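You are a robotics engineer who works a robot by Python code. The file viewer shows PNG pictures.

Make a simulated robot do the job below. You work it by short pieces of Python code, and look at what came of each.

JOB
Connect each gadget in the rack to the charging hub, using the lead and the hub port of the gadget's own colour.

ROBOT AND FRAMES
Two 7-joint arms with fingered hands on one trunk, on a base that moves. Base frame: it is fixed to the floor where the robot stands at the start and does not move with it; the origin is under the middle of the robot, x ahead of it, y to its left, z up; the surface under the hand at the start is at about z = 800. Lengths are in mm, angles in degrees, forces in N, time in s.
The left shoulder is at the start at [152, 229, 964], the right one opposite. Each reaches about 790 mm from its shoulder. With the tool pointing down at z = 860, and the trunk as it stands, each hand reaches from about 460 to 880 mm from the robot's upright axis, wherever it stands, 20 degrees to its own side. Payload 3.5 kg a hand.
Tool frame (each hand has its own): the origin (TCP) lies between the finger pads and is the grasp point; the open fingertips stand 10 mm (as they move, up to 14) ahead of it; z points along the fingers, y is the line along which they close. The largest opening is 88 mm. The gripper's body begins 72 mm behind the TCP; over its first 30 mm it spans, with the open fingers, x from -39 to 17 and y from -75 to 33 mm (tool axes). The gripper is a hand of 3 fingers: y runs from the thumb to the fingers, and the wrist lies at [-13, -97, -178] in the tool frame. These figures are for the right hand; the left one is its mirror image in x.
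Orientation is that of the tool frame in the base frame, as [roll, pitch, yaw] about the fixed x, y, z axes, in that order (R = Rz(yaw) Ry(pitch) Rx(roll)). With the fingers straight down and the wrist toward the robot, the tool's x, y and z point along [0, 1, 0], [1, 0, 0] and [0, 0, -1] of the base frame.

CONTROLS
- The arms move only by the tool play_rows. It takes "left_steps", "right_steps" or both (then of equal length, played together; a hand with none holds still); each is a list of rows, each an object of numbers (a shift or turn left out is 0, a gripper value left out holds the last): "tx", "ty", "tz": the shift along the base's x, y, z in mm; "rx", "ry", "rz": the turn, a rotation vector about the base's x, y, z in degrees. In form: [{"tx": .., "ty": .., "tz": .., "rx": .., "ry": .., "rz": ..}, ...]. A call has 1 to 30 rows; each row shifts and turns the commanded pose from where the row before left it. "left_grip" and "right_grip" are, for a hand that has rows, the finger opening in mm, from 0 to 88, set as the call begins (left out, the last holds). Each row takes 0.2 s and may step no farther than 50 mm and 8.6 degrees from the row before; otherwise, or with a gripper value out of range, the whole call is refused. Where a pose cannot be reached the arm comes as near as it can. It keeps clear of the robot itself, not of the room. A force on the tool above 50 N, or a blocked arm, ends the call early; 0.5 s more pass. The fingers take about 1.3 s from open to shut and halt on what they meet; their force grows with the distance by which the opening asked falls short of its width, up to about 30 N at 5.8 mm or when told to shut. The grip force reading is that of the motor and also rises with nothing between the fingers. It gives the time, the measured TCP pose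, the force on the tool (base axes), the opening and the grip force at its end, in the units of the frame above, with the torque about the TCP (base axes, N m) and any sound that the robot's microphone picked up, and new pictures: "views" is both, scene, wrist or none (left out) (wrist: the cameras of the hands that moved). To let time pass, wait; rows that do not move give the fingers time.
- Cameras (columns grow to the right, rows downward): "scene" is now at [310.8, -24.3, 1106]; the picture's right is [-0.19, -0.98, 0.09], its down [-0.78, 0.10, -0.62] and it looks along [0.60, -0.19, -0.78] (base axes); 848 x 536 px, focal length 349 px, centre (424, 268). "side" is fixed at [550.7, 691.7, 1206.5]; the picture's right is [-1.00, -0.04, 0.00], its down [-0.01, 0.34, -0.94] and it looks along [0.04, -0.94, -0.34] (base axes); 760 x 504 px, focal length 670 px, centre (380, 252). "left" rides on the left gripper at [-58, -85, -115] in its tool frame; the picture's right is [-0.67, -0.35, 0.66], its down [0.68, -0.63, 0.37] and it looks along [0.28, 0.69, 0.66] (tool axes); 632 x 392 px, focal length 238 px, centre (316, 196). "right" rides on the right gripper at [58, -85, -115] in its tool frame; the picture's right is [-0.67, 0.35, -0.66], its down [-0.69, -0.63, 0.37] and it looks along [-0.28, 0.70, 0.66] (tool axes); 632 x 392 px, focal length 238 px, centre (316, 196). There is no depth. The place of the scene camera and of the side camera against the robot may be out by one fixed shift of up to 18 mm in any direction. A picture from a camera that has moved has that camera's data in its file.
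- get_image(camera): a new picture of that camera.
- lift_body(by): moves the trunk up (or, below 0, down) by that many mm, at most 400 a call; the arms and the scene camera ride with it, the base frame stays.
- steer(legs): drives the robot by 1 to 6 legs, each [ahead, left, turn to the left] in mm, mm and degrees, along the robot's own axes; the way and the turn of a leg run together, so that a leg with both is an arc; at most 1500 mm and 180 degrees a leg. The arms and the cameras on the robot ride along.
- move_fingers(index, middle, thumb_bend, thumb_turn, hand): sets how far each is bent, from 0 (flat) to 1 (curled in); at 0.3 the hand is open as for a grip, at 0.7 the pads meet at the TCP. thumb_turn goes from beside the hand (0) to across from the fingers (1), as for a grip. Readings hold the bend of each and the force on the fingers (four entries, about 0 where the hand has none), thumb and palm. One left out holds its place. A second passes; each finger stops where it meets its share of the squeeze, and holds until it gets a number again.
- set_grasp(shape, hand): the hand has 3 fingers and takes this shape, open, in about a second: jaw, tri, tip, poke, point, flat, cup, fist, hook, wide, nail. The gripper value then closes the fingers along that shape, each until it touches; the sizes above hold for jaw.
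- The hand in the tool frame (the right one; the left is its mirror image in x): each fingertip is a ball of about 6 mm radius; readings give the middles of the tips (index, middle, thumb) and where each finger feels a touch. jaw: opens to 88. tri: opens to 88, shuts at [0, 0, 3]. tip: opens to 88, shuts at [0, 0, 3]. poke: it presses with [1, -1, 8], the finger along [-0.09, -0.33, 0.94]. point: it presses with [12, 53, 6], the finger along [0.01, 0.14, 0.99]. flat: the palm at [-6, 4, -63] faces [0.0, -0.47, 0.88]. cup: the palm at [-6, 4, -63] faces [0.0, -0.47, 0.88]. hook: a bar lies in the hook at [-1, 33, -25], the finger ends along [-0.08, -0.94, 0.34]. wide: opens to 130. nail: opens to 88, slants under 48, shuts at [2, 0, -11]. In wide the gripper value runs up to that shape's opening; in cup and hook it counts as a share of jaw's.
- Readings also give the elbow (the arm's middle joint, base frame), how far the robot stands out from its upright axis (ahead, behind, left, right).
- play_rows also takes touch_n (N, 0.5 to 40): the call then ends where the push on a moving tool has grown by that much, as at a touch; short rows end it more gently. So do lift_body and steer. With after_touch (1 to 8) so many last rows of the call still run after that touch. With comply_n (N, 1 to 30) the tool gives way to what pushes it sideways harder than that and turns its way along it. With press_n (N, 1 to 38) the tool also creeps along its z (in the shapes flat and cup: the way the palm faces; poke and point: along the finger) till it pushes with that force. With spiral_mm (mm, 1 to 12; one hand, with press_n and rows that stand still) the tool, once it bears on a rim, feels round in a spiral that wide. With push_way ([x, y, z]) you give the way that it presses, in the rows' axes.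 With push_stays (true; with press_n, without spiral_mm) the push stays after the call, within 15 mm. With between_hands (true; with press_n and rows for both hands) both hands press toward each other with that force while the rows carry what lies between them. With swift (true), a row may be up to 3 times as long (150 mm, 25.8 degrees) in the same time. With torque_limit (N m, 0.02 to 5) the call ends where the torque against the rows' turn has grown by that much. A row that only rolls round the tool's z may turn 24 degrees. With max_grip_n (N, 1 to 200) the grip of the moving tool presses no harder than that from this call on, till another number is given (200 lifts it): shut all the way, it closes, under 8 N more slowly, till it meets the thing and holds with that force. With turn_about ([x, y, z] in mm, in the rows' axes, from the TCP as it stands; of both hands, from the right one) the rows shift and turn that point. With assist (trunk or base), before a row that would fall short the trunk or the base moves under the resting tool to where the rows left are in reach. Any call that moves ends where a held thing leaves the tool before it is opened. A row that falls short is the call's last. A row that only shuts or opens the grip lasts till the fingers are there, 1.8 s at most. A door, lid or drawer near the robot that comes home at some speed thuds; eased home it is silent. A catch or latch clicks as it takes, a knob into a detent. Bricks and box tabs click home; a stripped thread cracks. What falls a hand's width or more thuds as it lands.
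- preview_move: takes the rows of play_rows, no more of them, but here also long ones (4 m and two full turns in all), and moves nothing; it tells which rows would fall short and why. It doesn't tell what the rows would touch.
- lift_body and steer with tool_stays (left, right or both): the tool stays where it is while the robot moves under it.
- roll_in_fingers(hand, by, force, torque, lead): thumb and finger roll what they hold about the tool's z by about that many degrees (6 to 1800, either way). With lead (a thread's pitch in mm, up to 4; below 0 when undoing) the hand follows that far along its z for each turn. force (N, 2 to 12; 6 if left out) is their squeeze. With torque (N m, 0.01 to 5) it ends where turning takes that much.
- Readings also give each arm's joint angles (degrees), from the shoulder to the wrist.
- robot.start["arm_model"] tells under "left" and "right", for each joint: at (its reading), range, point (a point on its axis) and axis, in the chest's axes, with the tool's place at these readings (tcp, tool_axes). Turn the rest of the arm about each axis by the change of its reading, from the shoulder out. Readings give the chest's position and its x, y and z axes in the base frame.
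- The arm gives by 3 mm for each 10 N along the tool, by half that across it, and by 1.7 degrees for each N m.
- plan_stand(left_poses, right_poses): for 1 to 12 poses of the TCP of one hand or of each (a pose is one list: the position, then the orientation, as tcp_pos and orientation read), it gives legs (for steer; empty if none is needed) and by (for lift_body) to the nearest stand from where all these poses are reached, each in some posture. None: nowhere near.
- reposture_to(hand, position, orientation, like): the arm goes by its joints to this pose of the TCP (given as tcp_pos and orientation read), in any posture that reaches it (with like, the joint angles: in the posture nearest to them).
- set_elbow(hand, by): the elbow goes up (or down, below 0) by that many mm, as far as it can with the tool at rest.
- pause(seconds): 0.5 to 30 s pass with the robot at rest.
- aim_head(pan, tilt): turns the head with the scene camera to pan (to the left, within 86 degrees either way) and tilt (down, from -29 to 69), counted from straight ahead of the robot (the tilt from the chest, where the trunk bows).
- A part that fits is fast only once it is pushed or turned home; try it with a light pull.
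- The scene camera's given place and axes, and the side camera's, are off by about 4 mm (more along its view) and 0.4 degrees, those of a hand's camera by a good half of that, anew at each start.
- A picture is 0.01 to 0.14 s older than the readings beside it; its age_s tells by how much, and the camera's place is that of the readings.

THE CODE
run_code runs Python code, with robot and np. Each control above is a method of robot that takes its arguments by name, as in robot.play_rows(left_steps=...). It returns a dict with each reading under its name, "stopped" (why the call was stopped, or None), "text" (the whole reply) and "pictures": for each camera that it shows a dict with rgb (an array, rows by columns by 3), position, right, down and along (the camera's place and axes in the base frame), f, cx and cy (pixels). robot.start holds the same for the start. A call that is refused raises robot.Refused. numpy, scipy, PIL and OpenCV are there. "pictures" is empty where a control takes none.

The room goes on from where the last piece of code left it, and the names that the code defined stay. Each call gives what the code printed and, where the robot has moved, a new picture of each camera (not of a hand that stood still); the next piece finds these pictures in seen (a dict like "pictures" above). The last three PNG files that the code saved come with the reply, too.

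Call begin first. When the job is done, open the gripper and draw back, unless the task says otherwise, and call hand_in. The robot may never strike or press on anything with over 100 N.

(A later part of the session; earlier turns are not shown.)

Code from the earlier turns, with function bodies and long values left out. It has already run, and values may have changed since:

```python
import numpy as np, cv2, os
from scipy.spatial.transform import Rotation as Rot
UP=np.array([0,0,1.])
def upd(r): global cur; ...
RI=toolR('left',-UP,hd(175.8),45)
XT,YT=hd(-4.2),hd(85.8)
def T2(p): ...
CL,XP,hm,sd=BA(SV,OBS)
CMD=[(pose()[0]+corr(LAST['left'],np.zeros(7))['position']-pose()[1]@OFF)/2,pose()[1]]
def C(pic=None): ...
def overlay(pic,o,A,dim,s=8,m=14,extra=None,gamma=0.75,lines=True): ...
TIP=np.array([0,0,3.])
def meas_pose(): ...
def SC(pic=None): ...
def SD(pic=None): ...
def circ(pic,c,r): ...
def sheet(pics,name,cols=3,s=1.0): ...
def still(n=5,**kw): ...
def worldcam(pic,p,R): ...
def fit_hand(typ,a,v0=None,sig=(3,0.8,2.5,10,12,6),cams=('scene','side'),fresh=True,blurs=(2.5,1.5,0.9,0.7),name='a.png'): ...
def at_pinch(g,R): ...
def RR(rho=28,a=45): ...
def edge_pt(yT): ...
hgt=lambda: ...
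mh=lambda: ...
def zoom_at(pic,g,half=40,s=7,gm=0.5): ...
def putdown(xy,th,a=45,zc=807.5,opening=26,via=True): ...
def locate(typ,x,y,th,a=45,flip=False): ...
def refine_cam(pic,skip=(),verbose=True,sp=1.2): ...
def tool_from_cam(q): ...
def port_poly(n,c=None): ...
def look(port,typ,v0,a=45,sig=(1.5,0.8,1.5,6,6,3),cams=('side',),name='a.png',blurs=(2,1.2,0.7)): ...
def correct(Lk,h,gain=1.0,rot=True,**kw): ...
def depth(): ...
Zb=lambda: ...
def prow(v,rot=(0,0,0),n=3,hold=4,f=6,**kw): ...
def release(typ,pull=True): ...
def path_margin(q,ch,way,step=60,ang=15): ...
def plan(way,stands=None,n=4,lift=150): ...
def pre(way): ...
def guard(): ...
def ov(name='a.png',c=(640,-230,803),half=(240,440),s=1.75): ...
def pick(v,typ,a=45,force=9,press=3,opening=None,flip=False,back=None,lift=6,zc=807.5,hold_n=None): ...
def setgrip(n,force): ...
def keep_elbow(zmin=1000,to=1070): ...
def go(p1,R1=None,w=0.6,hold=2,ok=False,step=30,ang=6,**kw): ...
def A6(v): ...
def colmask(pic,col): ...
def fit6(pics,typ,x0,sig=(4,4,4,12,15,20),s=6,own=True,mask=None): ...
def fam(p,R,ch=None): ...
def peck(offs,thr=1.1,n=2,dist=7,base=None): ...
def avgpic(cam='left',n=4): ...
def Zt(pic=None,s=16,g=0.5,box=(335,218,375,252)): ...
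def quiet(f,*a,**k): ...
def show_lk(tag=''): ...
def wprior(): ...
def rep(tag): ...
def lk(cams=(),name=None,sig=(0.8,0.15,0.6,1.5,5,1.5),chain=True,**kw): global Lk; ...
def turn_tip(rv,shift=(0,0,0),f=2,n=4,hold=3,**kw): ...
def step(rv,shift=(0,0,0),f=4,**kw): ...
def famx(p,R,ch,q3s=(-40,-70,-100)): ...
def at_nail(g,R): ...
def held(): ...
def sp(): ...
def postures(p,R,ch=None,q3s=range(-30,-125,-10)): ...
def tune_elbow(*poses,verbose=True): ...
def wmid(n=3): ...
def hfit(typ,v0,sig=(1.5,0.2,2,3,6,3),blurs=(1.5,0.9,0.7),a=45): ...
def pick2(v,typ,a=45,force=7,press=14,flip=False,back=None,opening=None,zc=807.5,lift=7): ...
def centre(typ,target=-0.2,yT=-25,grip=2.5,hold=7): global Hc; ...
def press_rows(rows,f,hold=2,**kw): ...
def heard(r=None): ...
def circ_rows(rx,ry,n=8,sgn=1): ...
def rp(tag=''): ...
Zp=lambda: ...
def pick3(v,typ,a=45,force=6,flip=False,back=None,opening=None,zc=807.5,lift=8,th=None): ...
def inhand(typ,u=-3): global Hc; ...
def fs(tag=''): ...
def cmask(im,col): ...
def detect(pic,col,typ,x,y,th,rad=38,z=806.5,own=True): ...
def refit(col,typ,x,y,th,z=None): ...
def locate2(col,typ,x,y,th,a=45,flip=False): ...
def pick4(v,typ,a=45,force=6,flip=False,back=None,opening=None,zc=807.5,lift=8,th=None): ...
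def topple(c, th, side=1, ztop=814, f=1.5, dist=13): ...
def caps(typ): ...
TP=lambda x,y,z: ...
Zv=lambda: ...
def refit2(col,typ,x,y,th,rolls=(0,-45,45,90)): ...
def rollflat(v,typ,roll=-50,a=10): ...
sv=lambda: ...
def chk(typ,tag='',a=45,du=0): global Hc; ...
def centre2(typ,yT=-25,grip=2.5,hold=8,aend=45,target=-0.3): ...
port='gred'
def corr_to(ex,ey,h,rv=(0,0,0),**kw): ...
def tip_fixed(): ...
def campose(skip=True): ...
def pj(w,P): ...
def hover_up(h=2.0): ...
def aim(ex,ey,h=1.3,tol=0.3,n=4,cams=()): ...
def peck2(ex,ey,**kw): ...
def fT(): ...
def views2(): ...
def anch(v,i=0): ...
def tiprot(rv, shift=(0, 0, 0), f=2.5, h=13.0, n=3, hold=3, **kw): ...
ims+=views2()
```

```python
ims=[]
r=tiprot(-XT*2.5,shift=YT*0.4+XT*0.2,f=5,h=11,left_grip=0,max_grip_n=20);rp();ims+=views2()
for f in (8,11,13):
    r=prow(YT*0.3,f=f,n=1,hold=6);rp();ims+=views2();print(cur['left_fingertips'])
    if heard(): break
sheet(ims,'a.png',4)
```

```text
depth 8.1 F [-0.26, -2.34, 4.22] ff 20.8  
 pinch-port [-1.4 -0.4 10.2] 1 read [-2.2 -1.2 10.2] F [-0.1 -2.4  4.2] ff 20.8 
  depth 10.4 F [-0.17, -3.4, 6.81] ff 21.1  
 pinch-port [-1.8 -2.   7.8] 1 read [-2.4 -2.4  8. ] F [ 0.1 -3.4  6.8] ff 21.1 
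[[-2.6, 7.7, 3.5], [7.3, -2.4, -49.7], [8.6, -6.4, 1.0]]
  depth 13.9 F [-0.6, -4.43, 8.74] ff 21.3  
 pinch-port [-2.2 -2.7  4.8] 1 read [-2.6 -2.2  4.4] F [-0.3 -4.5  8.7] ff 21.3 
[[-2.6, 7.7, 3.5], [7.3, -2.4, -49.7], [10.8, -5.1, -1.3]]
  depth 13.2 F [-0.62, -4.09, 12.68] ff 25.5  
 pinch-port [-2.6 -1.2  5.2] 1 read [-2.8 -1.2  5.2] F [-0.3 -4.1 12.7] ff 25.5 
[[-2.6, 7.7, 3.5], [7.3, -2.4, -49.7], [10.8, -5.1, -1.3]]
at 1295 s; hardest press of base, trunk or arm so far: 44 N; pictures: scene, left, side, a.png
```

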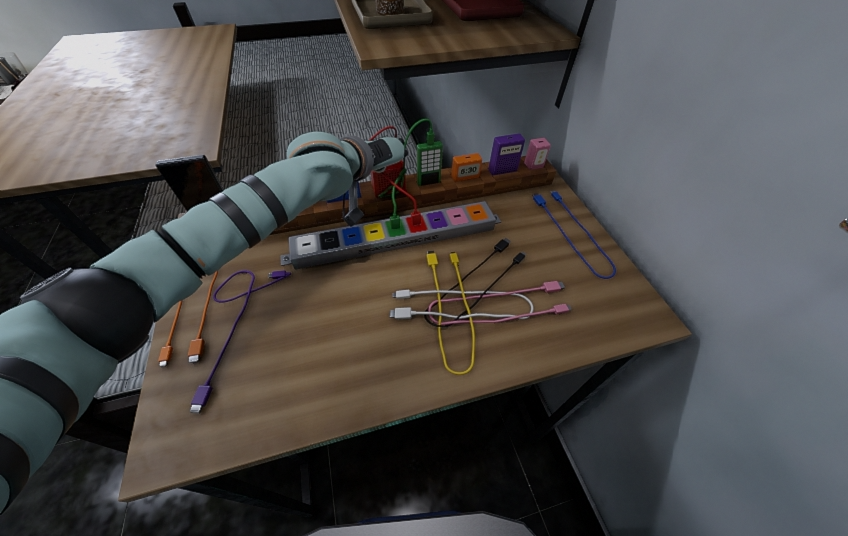

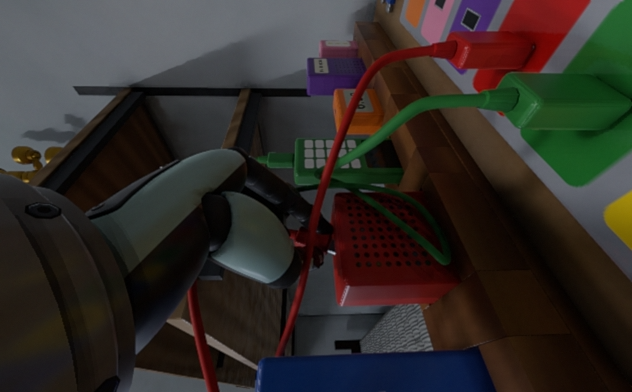

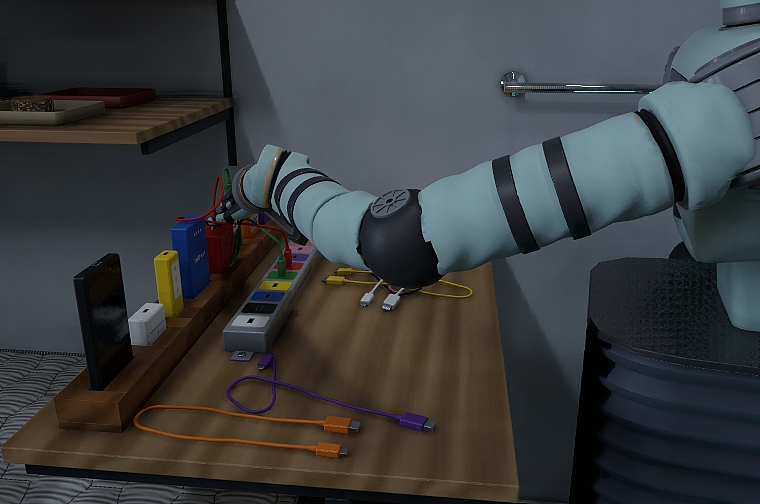

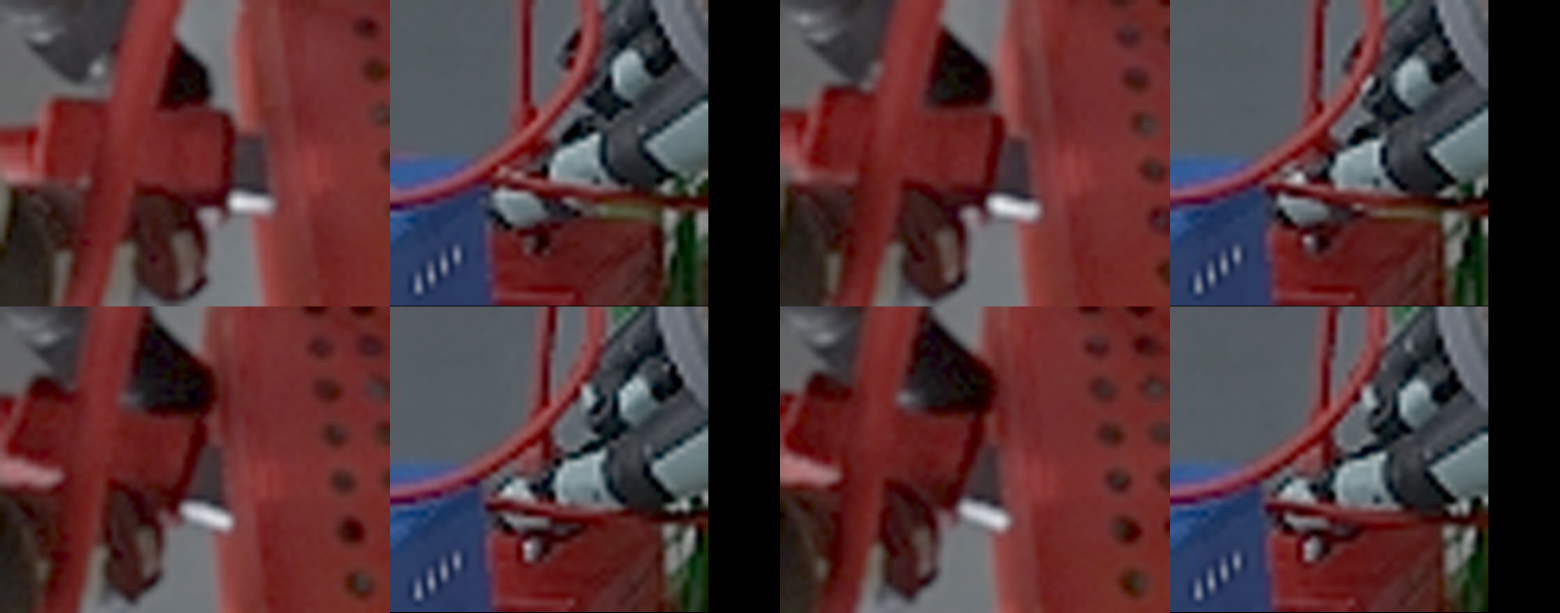

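```python
ims=[]
r=prow([0,0,0],f=5,n=1,hold=6);rp();ims+=views2()
r=prow([0,0,0],rot=YT*3+XT*2,f=2,n=3,hold=6,left_grip=0,max_grip_n=9);rp();ims+=views2();print(cur['left_fingertips'])
r=prow(XT*0.8+YT*0.8,rot=YT*5+XT*3-UP*2,f=2,n=4,hold=4);rp();ims+=views2();print(cur['left_fingertips'])
print(np.degrees(Rot.from_matrix(CMD[1]@RI.T).as_rotvec()),cur['left_elbow'],cur['left_joint angles'])
sheet(ims,'a.png',4)
```

```text
depth 12.9 F [-1.09, -3.99, 6.53] ff 22.3  
 pinch-port [-2.1 -1.5  5.6] 1 read [-2.3 -1.   5.4] F [-0.8 -4.1  6.5] ff 22.3 
  depth 8.5 F [0.54, -1.92, 4.86] ff 13.8  
 pinch-port [-1.2 -0.1  9.9] 1 read [-0.8  0.3  9.7] F [ 0.7 -1.9  4.9] ff 13.8 
[[-1.2, 8.8, 4.2], [7.3, -2.4, -49.7], [6.8, -9.2, 2.0]]
  depth 8.5 F [-0.97, -2.62, 3.32] ff 14.1  
 pinch-port [-0.6  0.4  9.9] 3 read [-1.   1.   9.5] F [-0.8 -2.7  3.3] ff 14.1 
[[-1.2, 8.8, 4.2], [7.3, -2.4, -49.7], [5.3, -10.3, 2.2]]
[-11.2   8.5   7.1] [549.7, 92.3, 1044.1] [79.0, 25.6, -55.6, 57.7, 67.5, -37.8, -21.4]
at 1300 s; hardest press of base, trunk or arm so far: 44 N; pictures: scene, left, side, a.png
```

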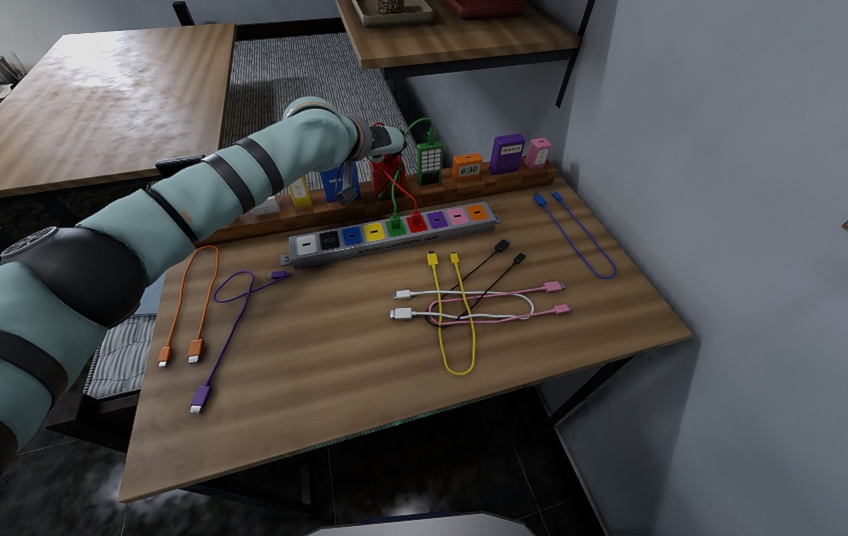

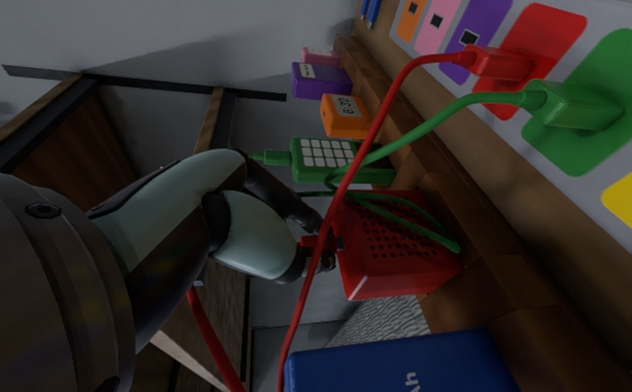

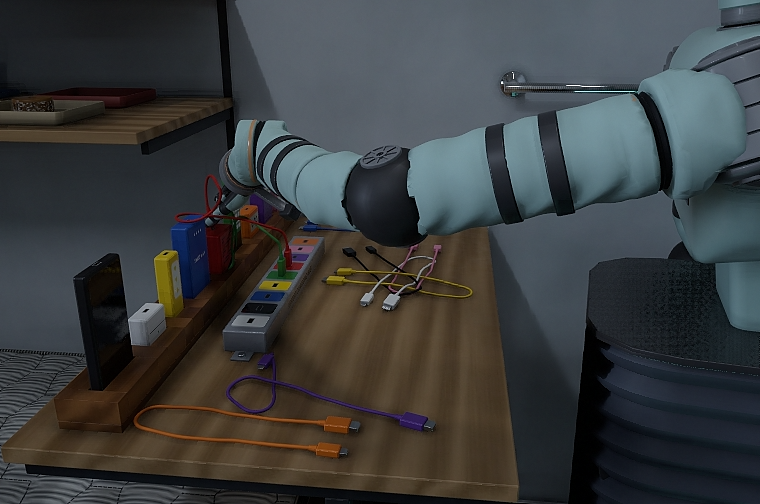

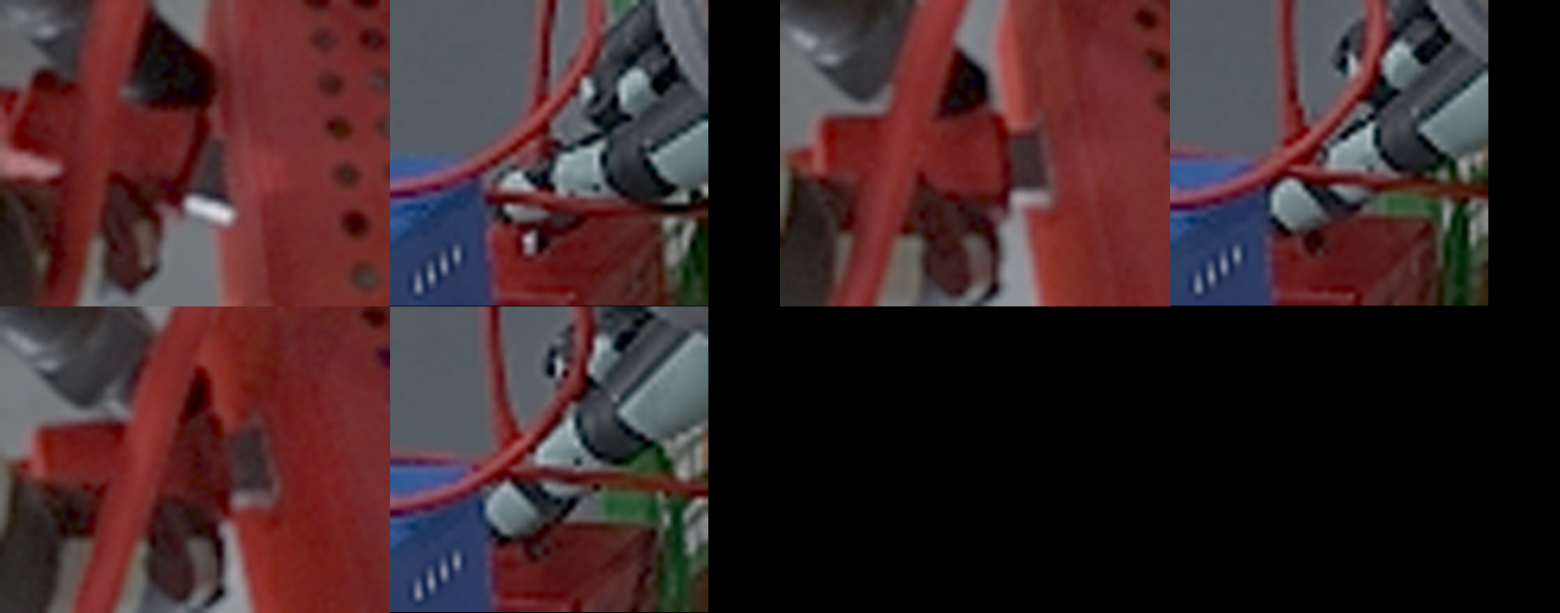

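```python
def hrot(): return T2(np.degrees(Rot.from_matrix(CMD[1]@RI.T).as_rotvec()))
def prot(rv,shift=(0,0,0),f=2,n=3,hold=3,**kw):
    # turn about the pinch
    dR=Rot.from_rotvec(np.radians(rv)).as_matrix();arm=-CMD[1]@TIP
    rows=[dict(zip(('tx','ty','tz','rx','ry','rz'),map(float,np.r_[dR@arm-arm+np.array(shift,float),rv]/n)))]*n
    return press_rows(rows,f,hold=hold,**kw)
def gp():
    p,R,n=campose();g=T2(p+R@TIP-XP[port]);g2=T2(meas_pose()[0]+R@TIP-XP[port]);return (g*0.65+g2*0.35) if n>=2 else (g+g2)/2
def ctl(f,tgt,dpitch=0,dyaw=0,k=1.5,gain=0.7,Fy0=0,ff=0,**kw):
    g=gp();F=fT();d=np.clip(gain*(np.array(tgt)-g[:2]),-1.5,1.5)
    roll=float(np.clip(k*(F[1]-Fy0-d[1]*0.9),-3.5,3.5))+ff
    r=prot(XT*roll+YT*dpitch+UP*dyaw,XT*d[0]+YT*d[1],f=f,**kw)
    g=gp();t=cur['left_fingertips']
    print('f',f,'g',g.round(1),'F',fT().round(1),'hand',hrot().round(0),'ff',cur['left_finger forces'][0],'idx',t[0],'th',t[2],r['stopped'] or '',heard() or '')
    return bool(heard())
ims=[]
for i in range(3):
    ctl(1.5,(-0.5,-1.3),dpitch=3);ims+=views2()
ctl(2.5,(-0.5,-1.3));ims+=views2()
print(cur['left_elbow'],cur['left_joint angles'])
sheet(ims,'a.png',4)
```

```text
f 1.5 g [ 0.1  0.1 10.1] F [-1.  -0.7  1.6] hand [-14.  11.   7.] ff 13.6 idx [-1.2, 8.8, 4.2] th [5.3, -10.3, 2.2]  
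f 1.5 g [-0.3 -0.6 10.5] F [0.1 1.  1.8] hand [-13.  14.   8.] ff 12.8 idx [-1.2, 8.8, 4.2] th [5.3, -10.3, 2.2]  
f 1.5 g [-0.1 -1.3 10.8] F [0.2 1.  2.2] hand [-11.  17.   8.] ff 12.7 idx [-1.2, 8.8, 4.2] th [5.3, -10.3, 2.2]  
f 2.5 g [-0.7 -1.3 10.3] F [0.4 0.3 2.5] hand [-10.  16.   8.] ff 13.3 idx [-1.2, 8.8, 4.2] th [5.3, -10.3, 2.2]  
[551.6, 68.4, 1057.9] [83.1, 22.2, -53.9, 47.8, 83.1, -45.8, -28.3]
at 1306 s; hardest press of base, trunk or arm so far: 44 N; pictures: scene, left, side, a.png
```

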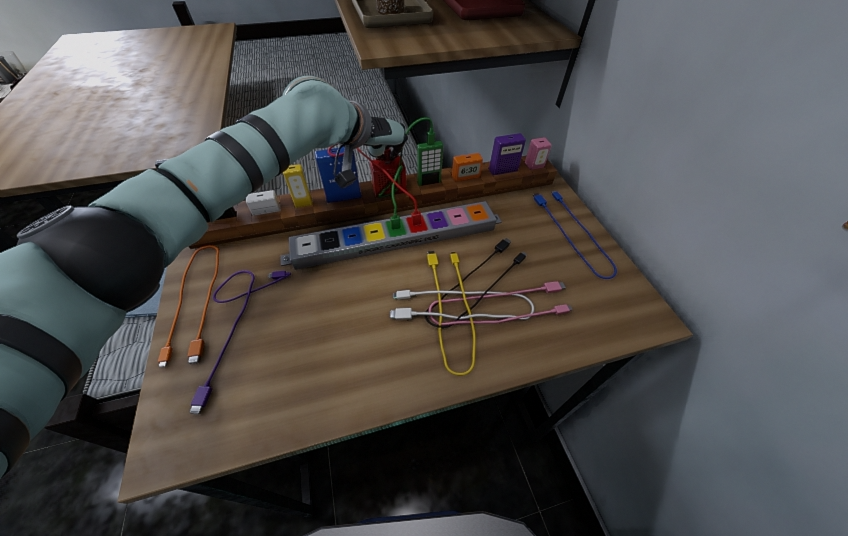

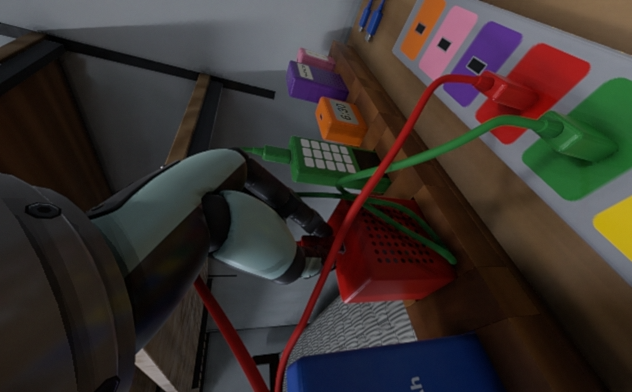

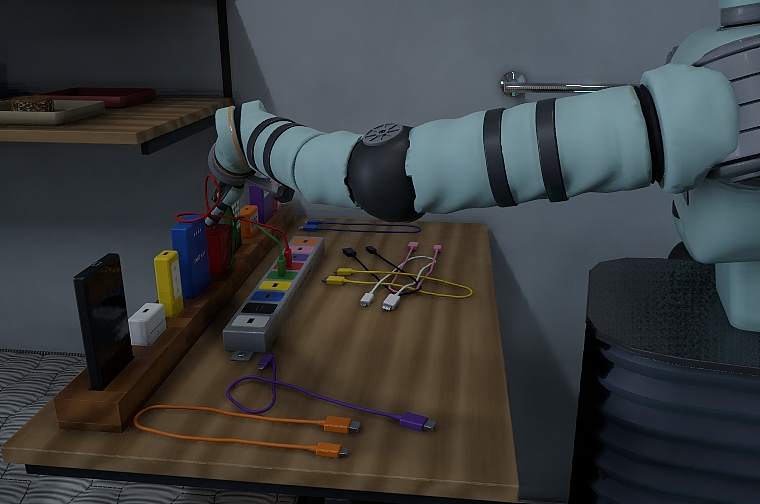

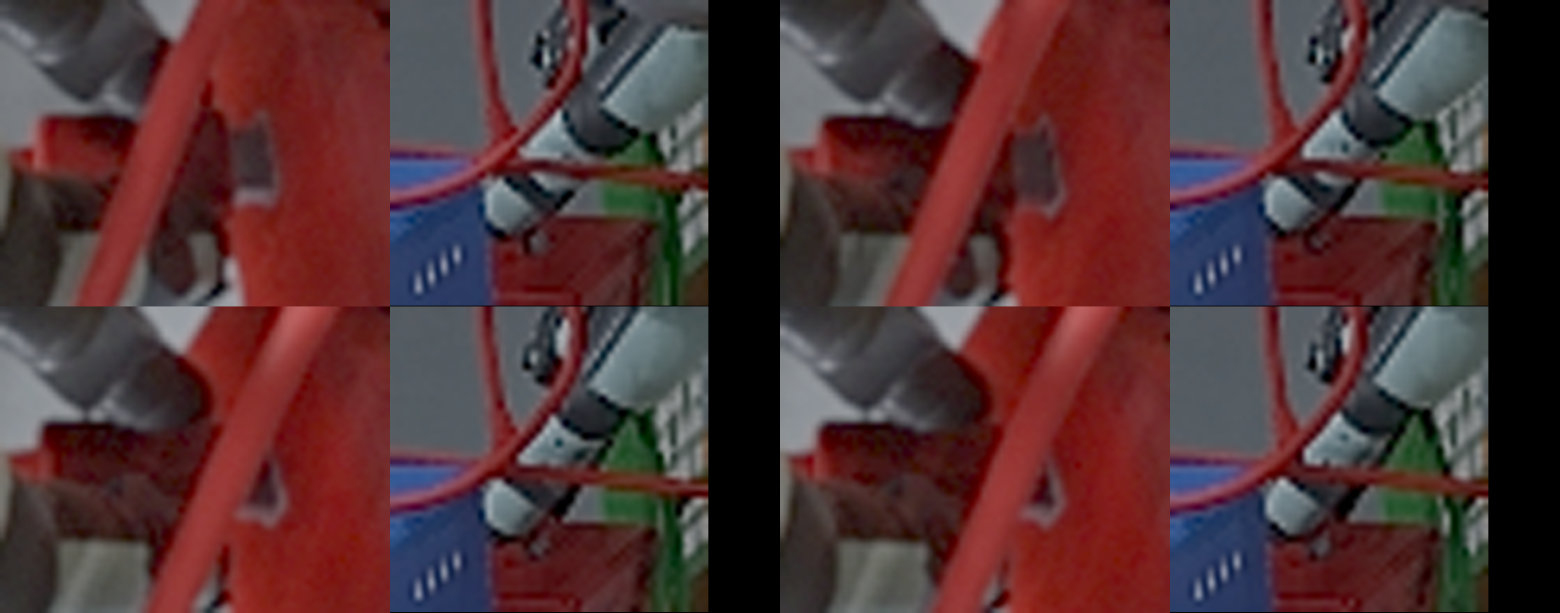

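```python
ims=[]
ctl(2.5,(-2.2,-1.3),dyaw=-1.5,gain=0.9);ims+=views2()
ctl(4,(-2.2,-1.3),dyaw=-1.5,ff=-1);ims+=views2()
ctl(5.5,(-2.2,-1.3),ff=-1.5);ims+=views2()
ctl(7,(-2.2,-1.3),ff=-1.5);ims+=views2()
sheet(ims,'a.png',4)
```

```text
f 2.5 g [-2.5 -1.3 10.6] F [ 1.5 -0.2  2.5] hand [-9. 17.  7.] ff 12.8 idx [-1.2, 8.8, 4.2] th [5.3, -10.3, 2.2]  
f 4 g [-1.8 -1.2 10.4] F [0.7 0.4 3.6] hand [-10.  17.   5.] ff 12.8 idx [-1.2, 8.8, 4.2] th [7.2, -11.0, 2.0]  
f 5.5 g [-2.7 -1.   9.7] F [1.3 0.2 5. ] hand [-11.  17.   5.] ff 12.9 idx [-1.2, 8.8, 4.2] th [7.2, -11.0, 2.0]  
f 7 g [-2.3 -1.2  9.3] F [ 0.5 -0.   6.6] hand [-12.  17.   5.] ff 12.7 idx [-1.2, 8.8, 4.2] th [7.2, -11.0, 2.0]
at 1312 s; hardest press of base, trunk or arm so far: 44 N; pictures: scene, side, a.png
```

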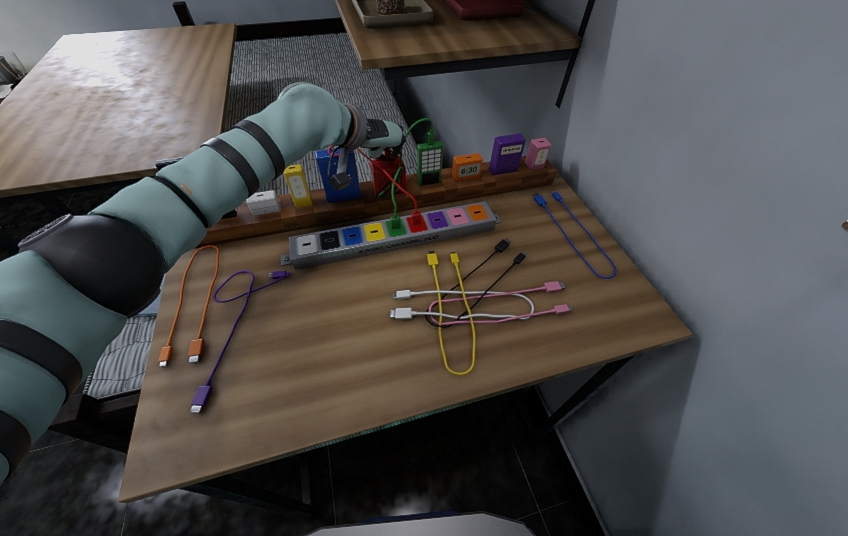

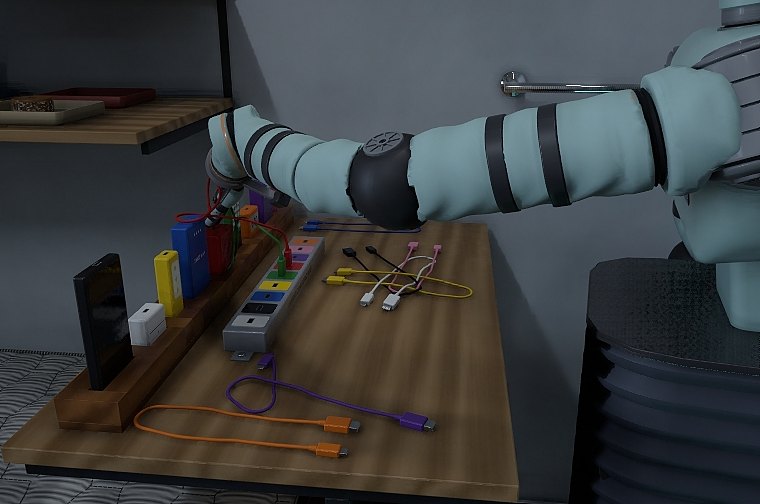

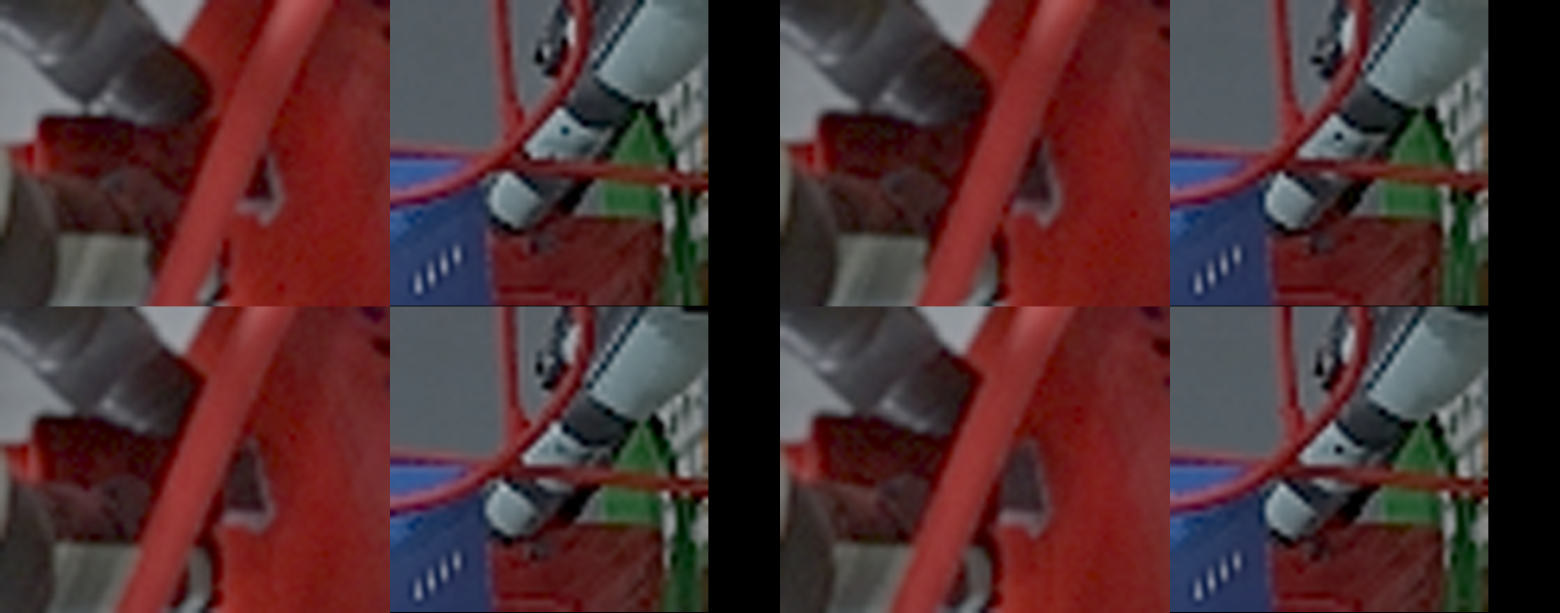

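```python
ims=[]
for f in (8.5,10,11.5,13):
    h=ctl(f,(-2.3,-1.2),ff=-1.0,hold=4);ims+=views2()
    if h or abs(fT()[1])>2.5: break
sheet(ims,'a.png',4)
```

```text
f 8.5 g [-2.3 -0.8  8.3] F [0.1 0.6 8.2] hand [-13.  17.   5.] ff 12.5 idx [-0.3, 7.7, 4.9] th [8.1, -9.9, 2.8]  
f 10 g [-2.4 -1.4  7.6] F [ 1.   1.  10.1] hand [-13.  17.   5.] ff 11.8 idx [-0.3, 7.7, 4.9] th [8.1, -9.9, 2.8]  
f 11.5 g [-2.3 -1.8  6.9] F [ 0.5  0.3 10.6] hand [-12.  17.   5.] ff 12.6 idx [-1.3, 7.8, 5.1] th [8.6, -8.7, 2.6]  
f 13 g [-2.3 -1.8  6.3] F [ 0.8 -0.4 12.6] hand [-13.  17.   5.] ff 13.3 idx [-1.3, 7.8, 5.1] th [8.6, -8.7, 2.6]
at 1318 s; hardest press of base, trunk or arm so far: 44 N; pictures: scene, left, side, a.png
```

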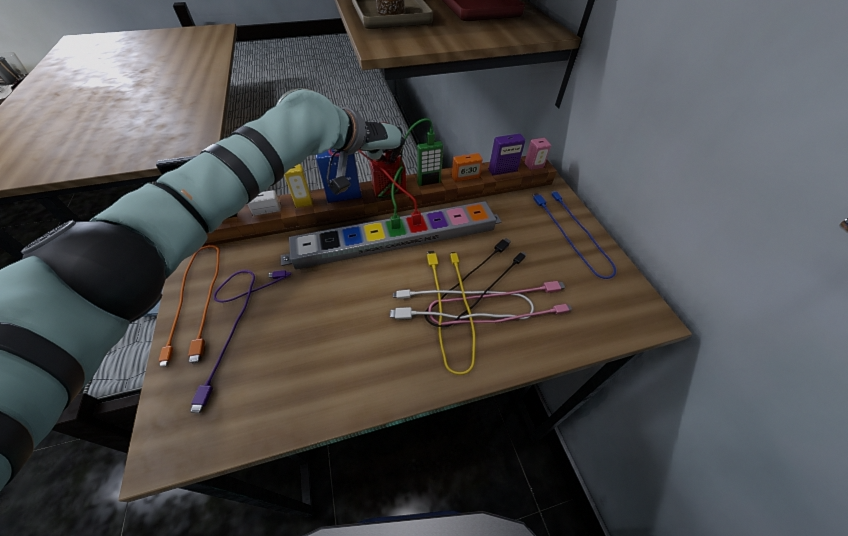

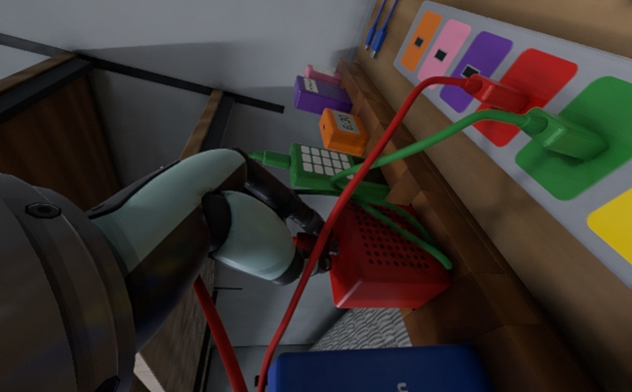

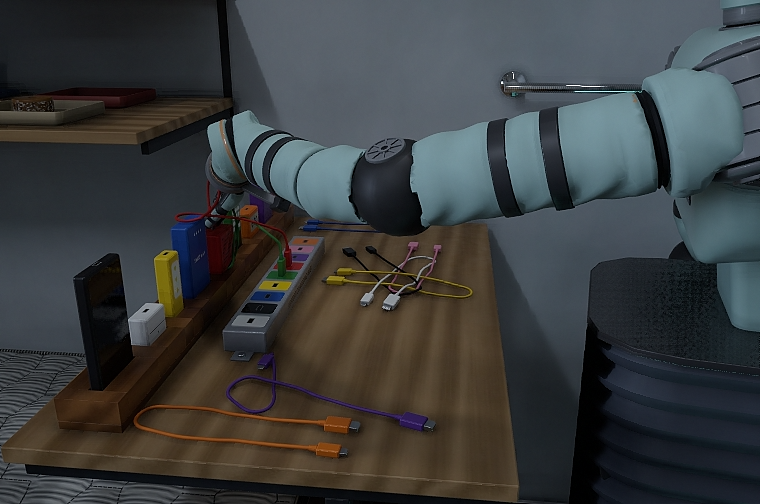

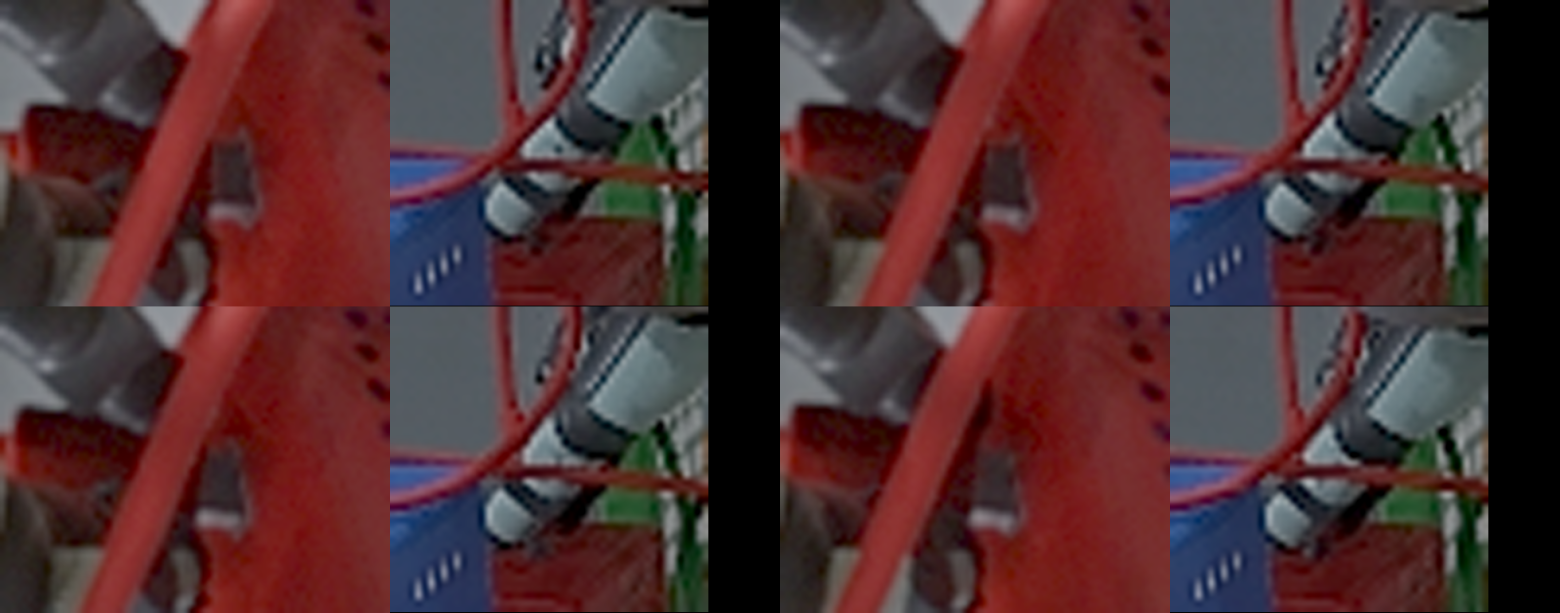

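```python
ims=[]
def V1(): return [Zt(avgpic(n=3),9,0.45,box=(295,218,360,268))]
def fing():
    p,R,n=campose();t=np.array(cur['left_fingertips']);a=T2(p+R@t[0]-XP[port]);b=T2(p+R@t[2]-XP[port]);d=b-a
    print('   idx',a.round(1),'th',b.round(1),'mid',((a+b)/2).round(1),'line yaw %.0f roll %.0f'%(np.degrees(np.arctan2(-d[0],d[1])),np.degrees(np.arctan2(d[2],d[1]))))
r=prow([0,0,0],f=6,n=1,hold=6)
ctl(2.5,(-2.0,-1.0),ff=2,hold=6,dpitch=-2);fing();ims+=V1()
ctl(2.5,(-1.8,-0.2),dpitch=-3);fing();ims+=V1()
ctl(2.5,(-1.6,0.6),dpitch=-2);fing();ims+=V1()
ctl(2.5,(-1.6,0.6));fing();ims+=V1()
sheet(ims,'a.png',2)
```

```text
depth 10.1 F [0.45, -0.23, 7.82] ff 13.8  
f 2.5 g [-1.8 -1.1  9. ] F [-0.6 -0.4  2.9] hand [-12.  15.   5.] ff 14.2 idx [-1.3, 7.8, 5.1] th [7.2, -9.5, 2.4]  
   idx [-1.  -9.1  8.1] th [ 3.   9.7 10.9] mid [1.  0.3 9.5] line yaw -12 roll 9
f 2.5 g [-2.  -0.4  8.7] F [-0.5 -0.6  2.7] hand [-14.  12.   4.] ff 14.1 idx [-1.3, 7.8, 5.1] th [7.2, -9.5, 2.4]  
   idx [-0.9 -8.8  8.1] th [ 3.  10.1 10.8] mid [1.  0.6 9.5] line yaw -12 roll 8
f 2.5 g [-1.2  0.6  9.4] F [-0.8 -1.   2.4] hand [-16.  10.   4.] ff 14.3 idx [-1.3, 7.8, 5.1] th [5.7, -10.7, 1.8]  
   idx [-0.6 -7.4  8.8] th [ 1.5 12.5 10.2] mid [0.4 2.6 9.5] line yaw -6 roll 4
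f 2.5 g [-1.6  0.6  9.4] F [-1.  -1.4  2.7] hand [-17.  10.   4.] ff 14.4 idx [-1.3, 7.8, 5.1] th [5.7, -10.7, 1.8]  
   idx [-0.8 -7.5  9.4] th [ 1.3 12.4 10.3] mid [0.2 2.4 9.8] line yaw -6 roll 3
at 1326 s; hardest press of base, trunk or arm so far: 44 N; pictures: scene, left, side, a.png
```

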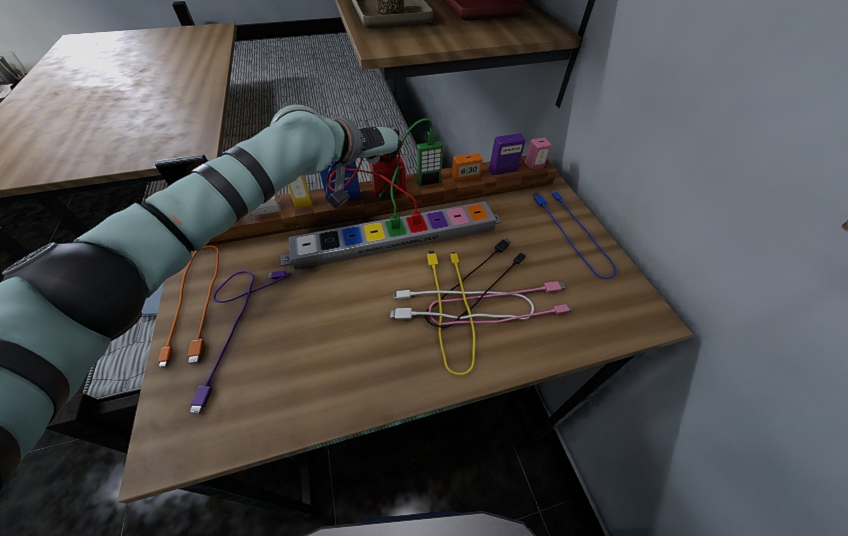

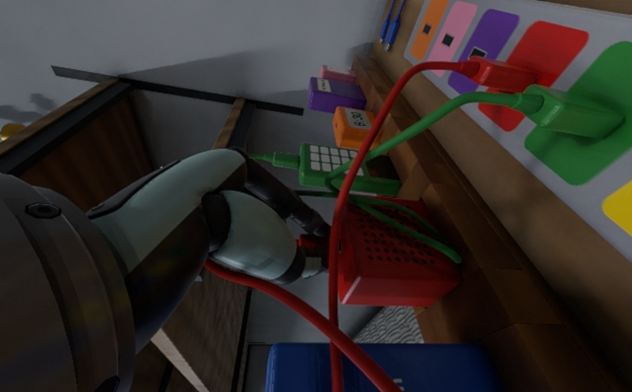

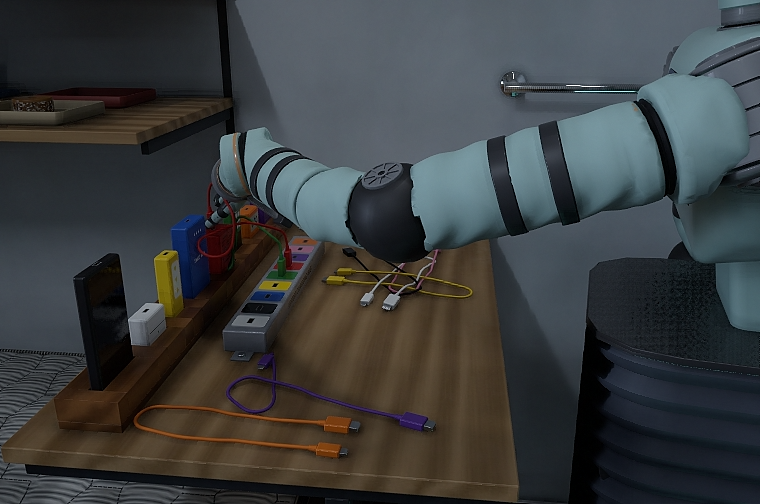

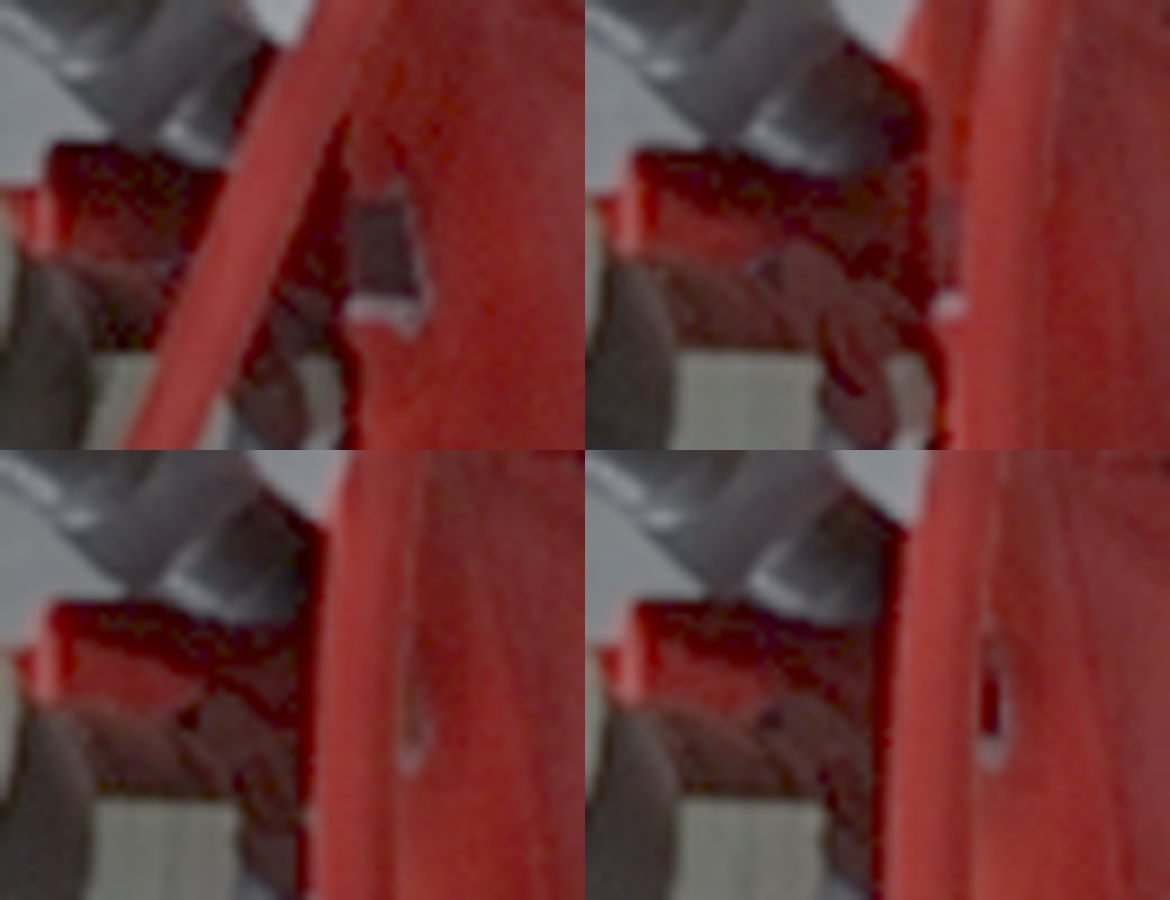

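```python
print(cur['left_bend'],cur['left_fingertips'],cur['left_finger forces'])
r=prow([0,0,0],f=1.5,n=1,hold=3)
r=upd(robot.move_fingers(thumb_turn=0.96,hand='left'));print(r['text'][:900])
still(3);print(cur['left_bend'],cur['left_fingertips'],cur['left_finger forces'],fT());fing()
sheet(V1(),'a.png',1)
```

```text
[0.63, 1.0, 0.69, 1.0] [[-1.3, 7.8, 5.1], [7.3, -2.4, -49.7], [5.7, -10.7, 1.8]] [14.4, 0.0, 0.0, 0.1, 13.1, 0.0]
  depth 8.3 F [-0.74, -1.16, 1.95] ff 14.1  
time_s: 1327.6
left_tcp_pos: [826.2, -259.4, 908.0]
left_orientation: [159.6, -32.6, 12.4]
left_ft_force: [0.4, 0.2, 2.6]
left_mean force: [0.46, -0.6, 2.6]
left_wrist_torque: [0.04, 0.0, 0.01]
left_width: 5.2
left_grasp_force: 9.0
left_shape: fingers
left_bend: [0.64, 1.0, 0.69, 1.0]
left_finger forces: [8.9, 0.0, 0.1, 0.0, 8.9, 0.1]
left_fingertips: [[-2.4, 8.1, 5.0], [7.3, -2.4, -49.7], [4.9, -11.6, 3.0]]
left_touch: [[-1.3, 4.9, 3.7], -, [3.8, -7.6, 2.9]]
left_joint angles: [75.9, 25.6, -50.6, 56.6, 78.1, -34.4, -35.1]
left_elbow: [548.9, 96.8, 1030.0]
right_tcp_pos: [64.4, -356.3, 339.7]
right_orientation: [-135.8, 2.9, 49.1]
right_ft_force: [0.2, -0.2, 0.4]
right_mean force: [0.14, -0.1, -0.06]
right_wrist_torque: [0.0, 0.01, -0.01]
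right_width: 20.0
right_grasp_force: 0.1
right_shape: tip
right_bend: [0.6, 0.93, 0.61, 1.0]
right_finger forces: [0.0, 0.1, 0.0, 0.1, 0.1, 0.0]
right_
[0.64, 1.0, 0.69, 1.0] [[-2.4, 8.1, 5.0], [7.3, -2.4, -49.7], [4.9, -11.6, 3.0]] [8.9, 0.0, 0.0, 0.0, 8.8, 0.0] [ 0.8 -0.   2.6]
   idx [-1.3 -7.1  9.6] th [ 1.6 13.8  9.3] mid [0.2 3.4 9.4] line yaw -8 roll -1
at 1328 s; hardest press of base, trunk or arm so far: 44 N; pictures: scene, left, side, a.png
```

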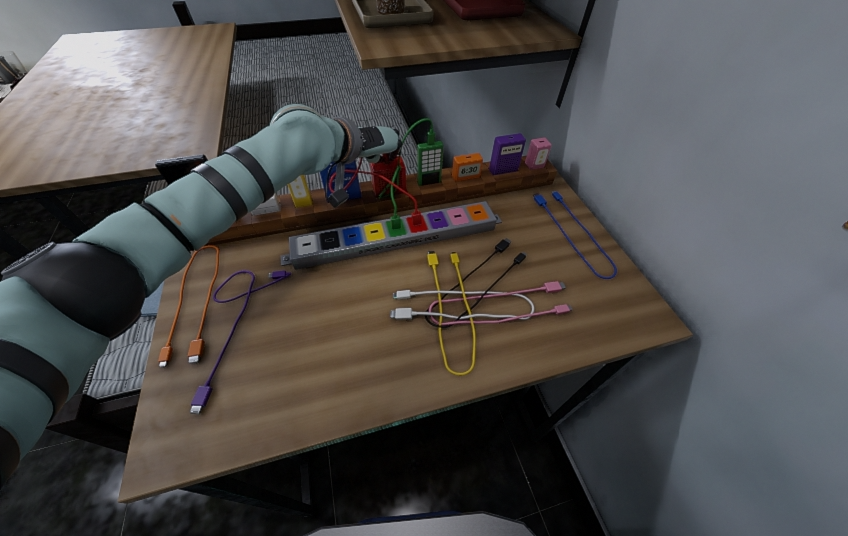

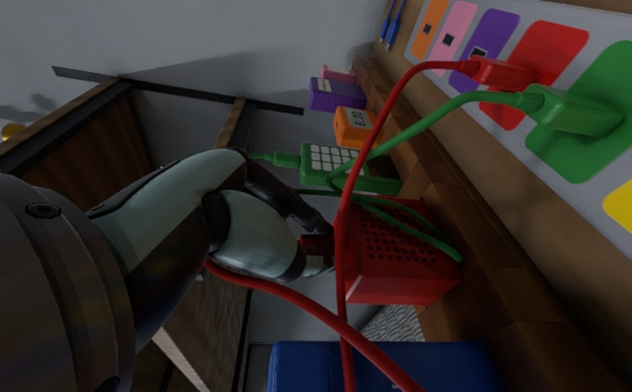

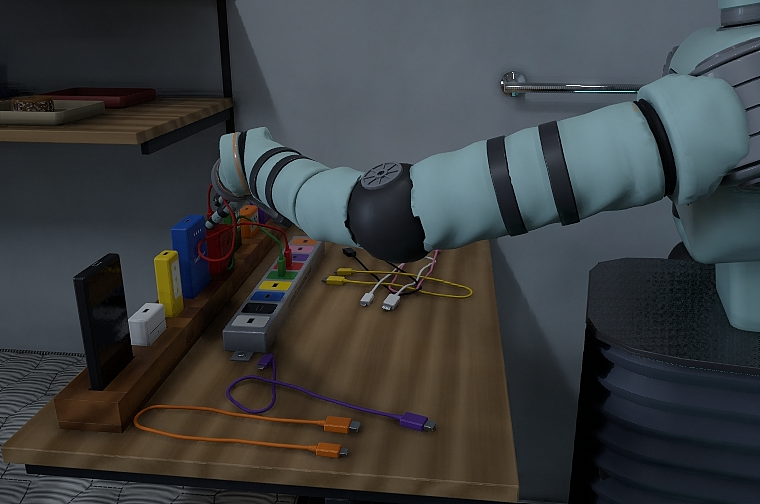

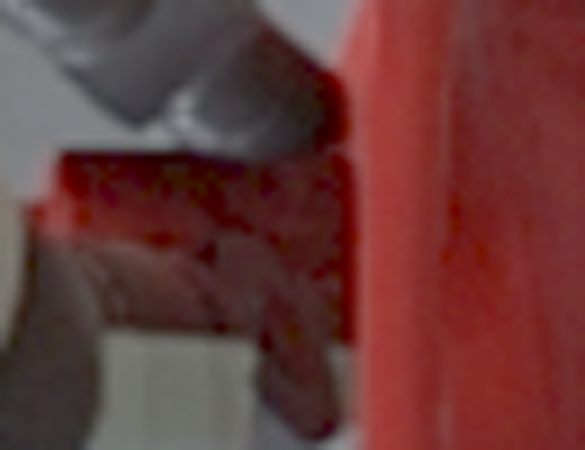

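```python
r=prot(YT*5+XT*1,shift=-XT*0.5,f=2.5);print(fT(),hrot(),gp());fing()
w=avgpic(n=6);Wc=C(w);Wc['position']=(Wc['position']+worldcam(Wc,*meas_pose())['position'])/2;Wc,n=refine_cam(Wc,skip=(port,))
S_=SD(avgpic('side',6));K_=SC(avgpic('scene',6))
v=np.array([0,0,-0.5,0,0,0.])
sheet([overlay(Wc,*anch(v),s=12,m=8,gamma=0.4,extra=[port_poly(port)]),overlay(Wc,*anch(v),s=12,m=8,gamma=0.4,lines=False),overlay(S_,*anch(v),s=10,m=16,gamma=0.5,extra=[port_poly(port)]),overlay(K_,*anch(v),s=10,m=20,gamma=0.5,extra=[port_poly(port)])],'a.png',2)
```

```text
[0.5 0.8 2.8] [-16.2  15.    4.6] [-1.8  0.8 10.2]
   idx [-1.4 -8.   9.5] th [ 0.4 11.6  9.2] mid [-0.5  1.8  9.3] line yaw -5 roll -1
cam fix [ 1.5 -0.7 -0.3] 3 rms 0.03
at 1330 s; hardest press of base, trunk or arm so far: 44 N; pictures: scene, left, side, a.png
```

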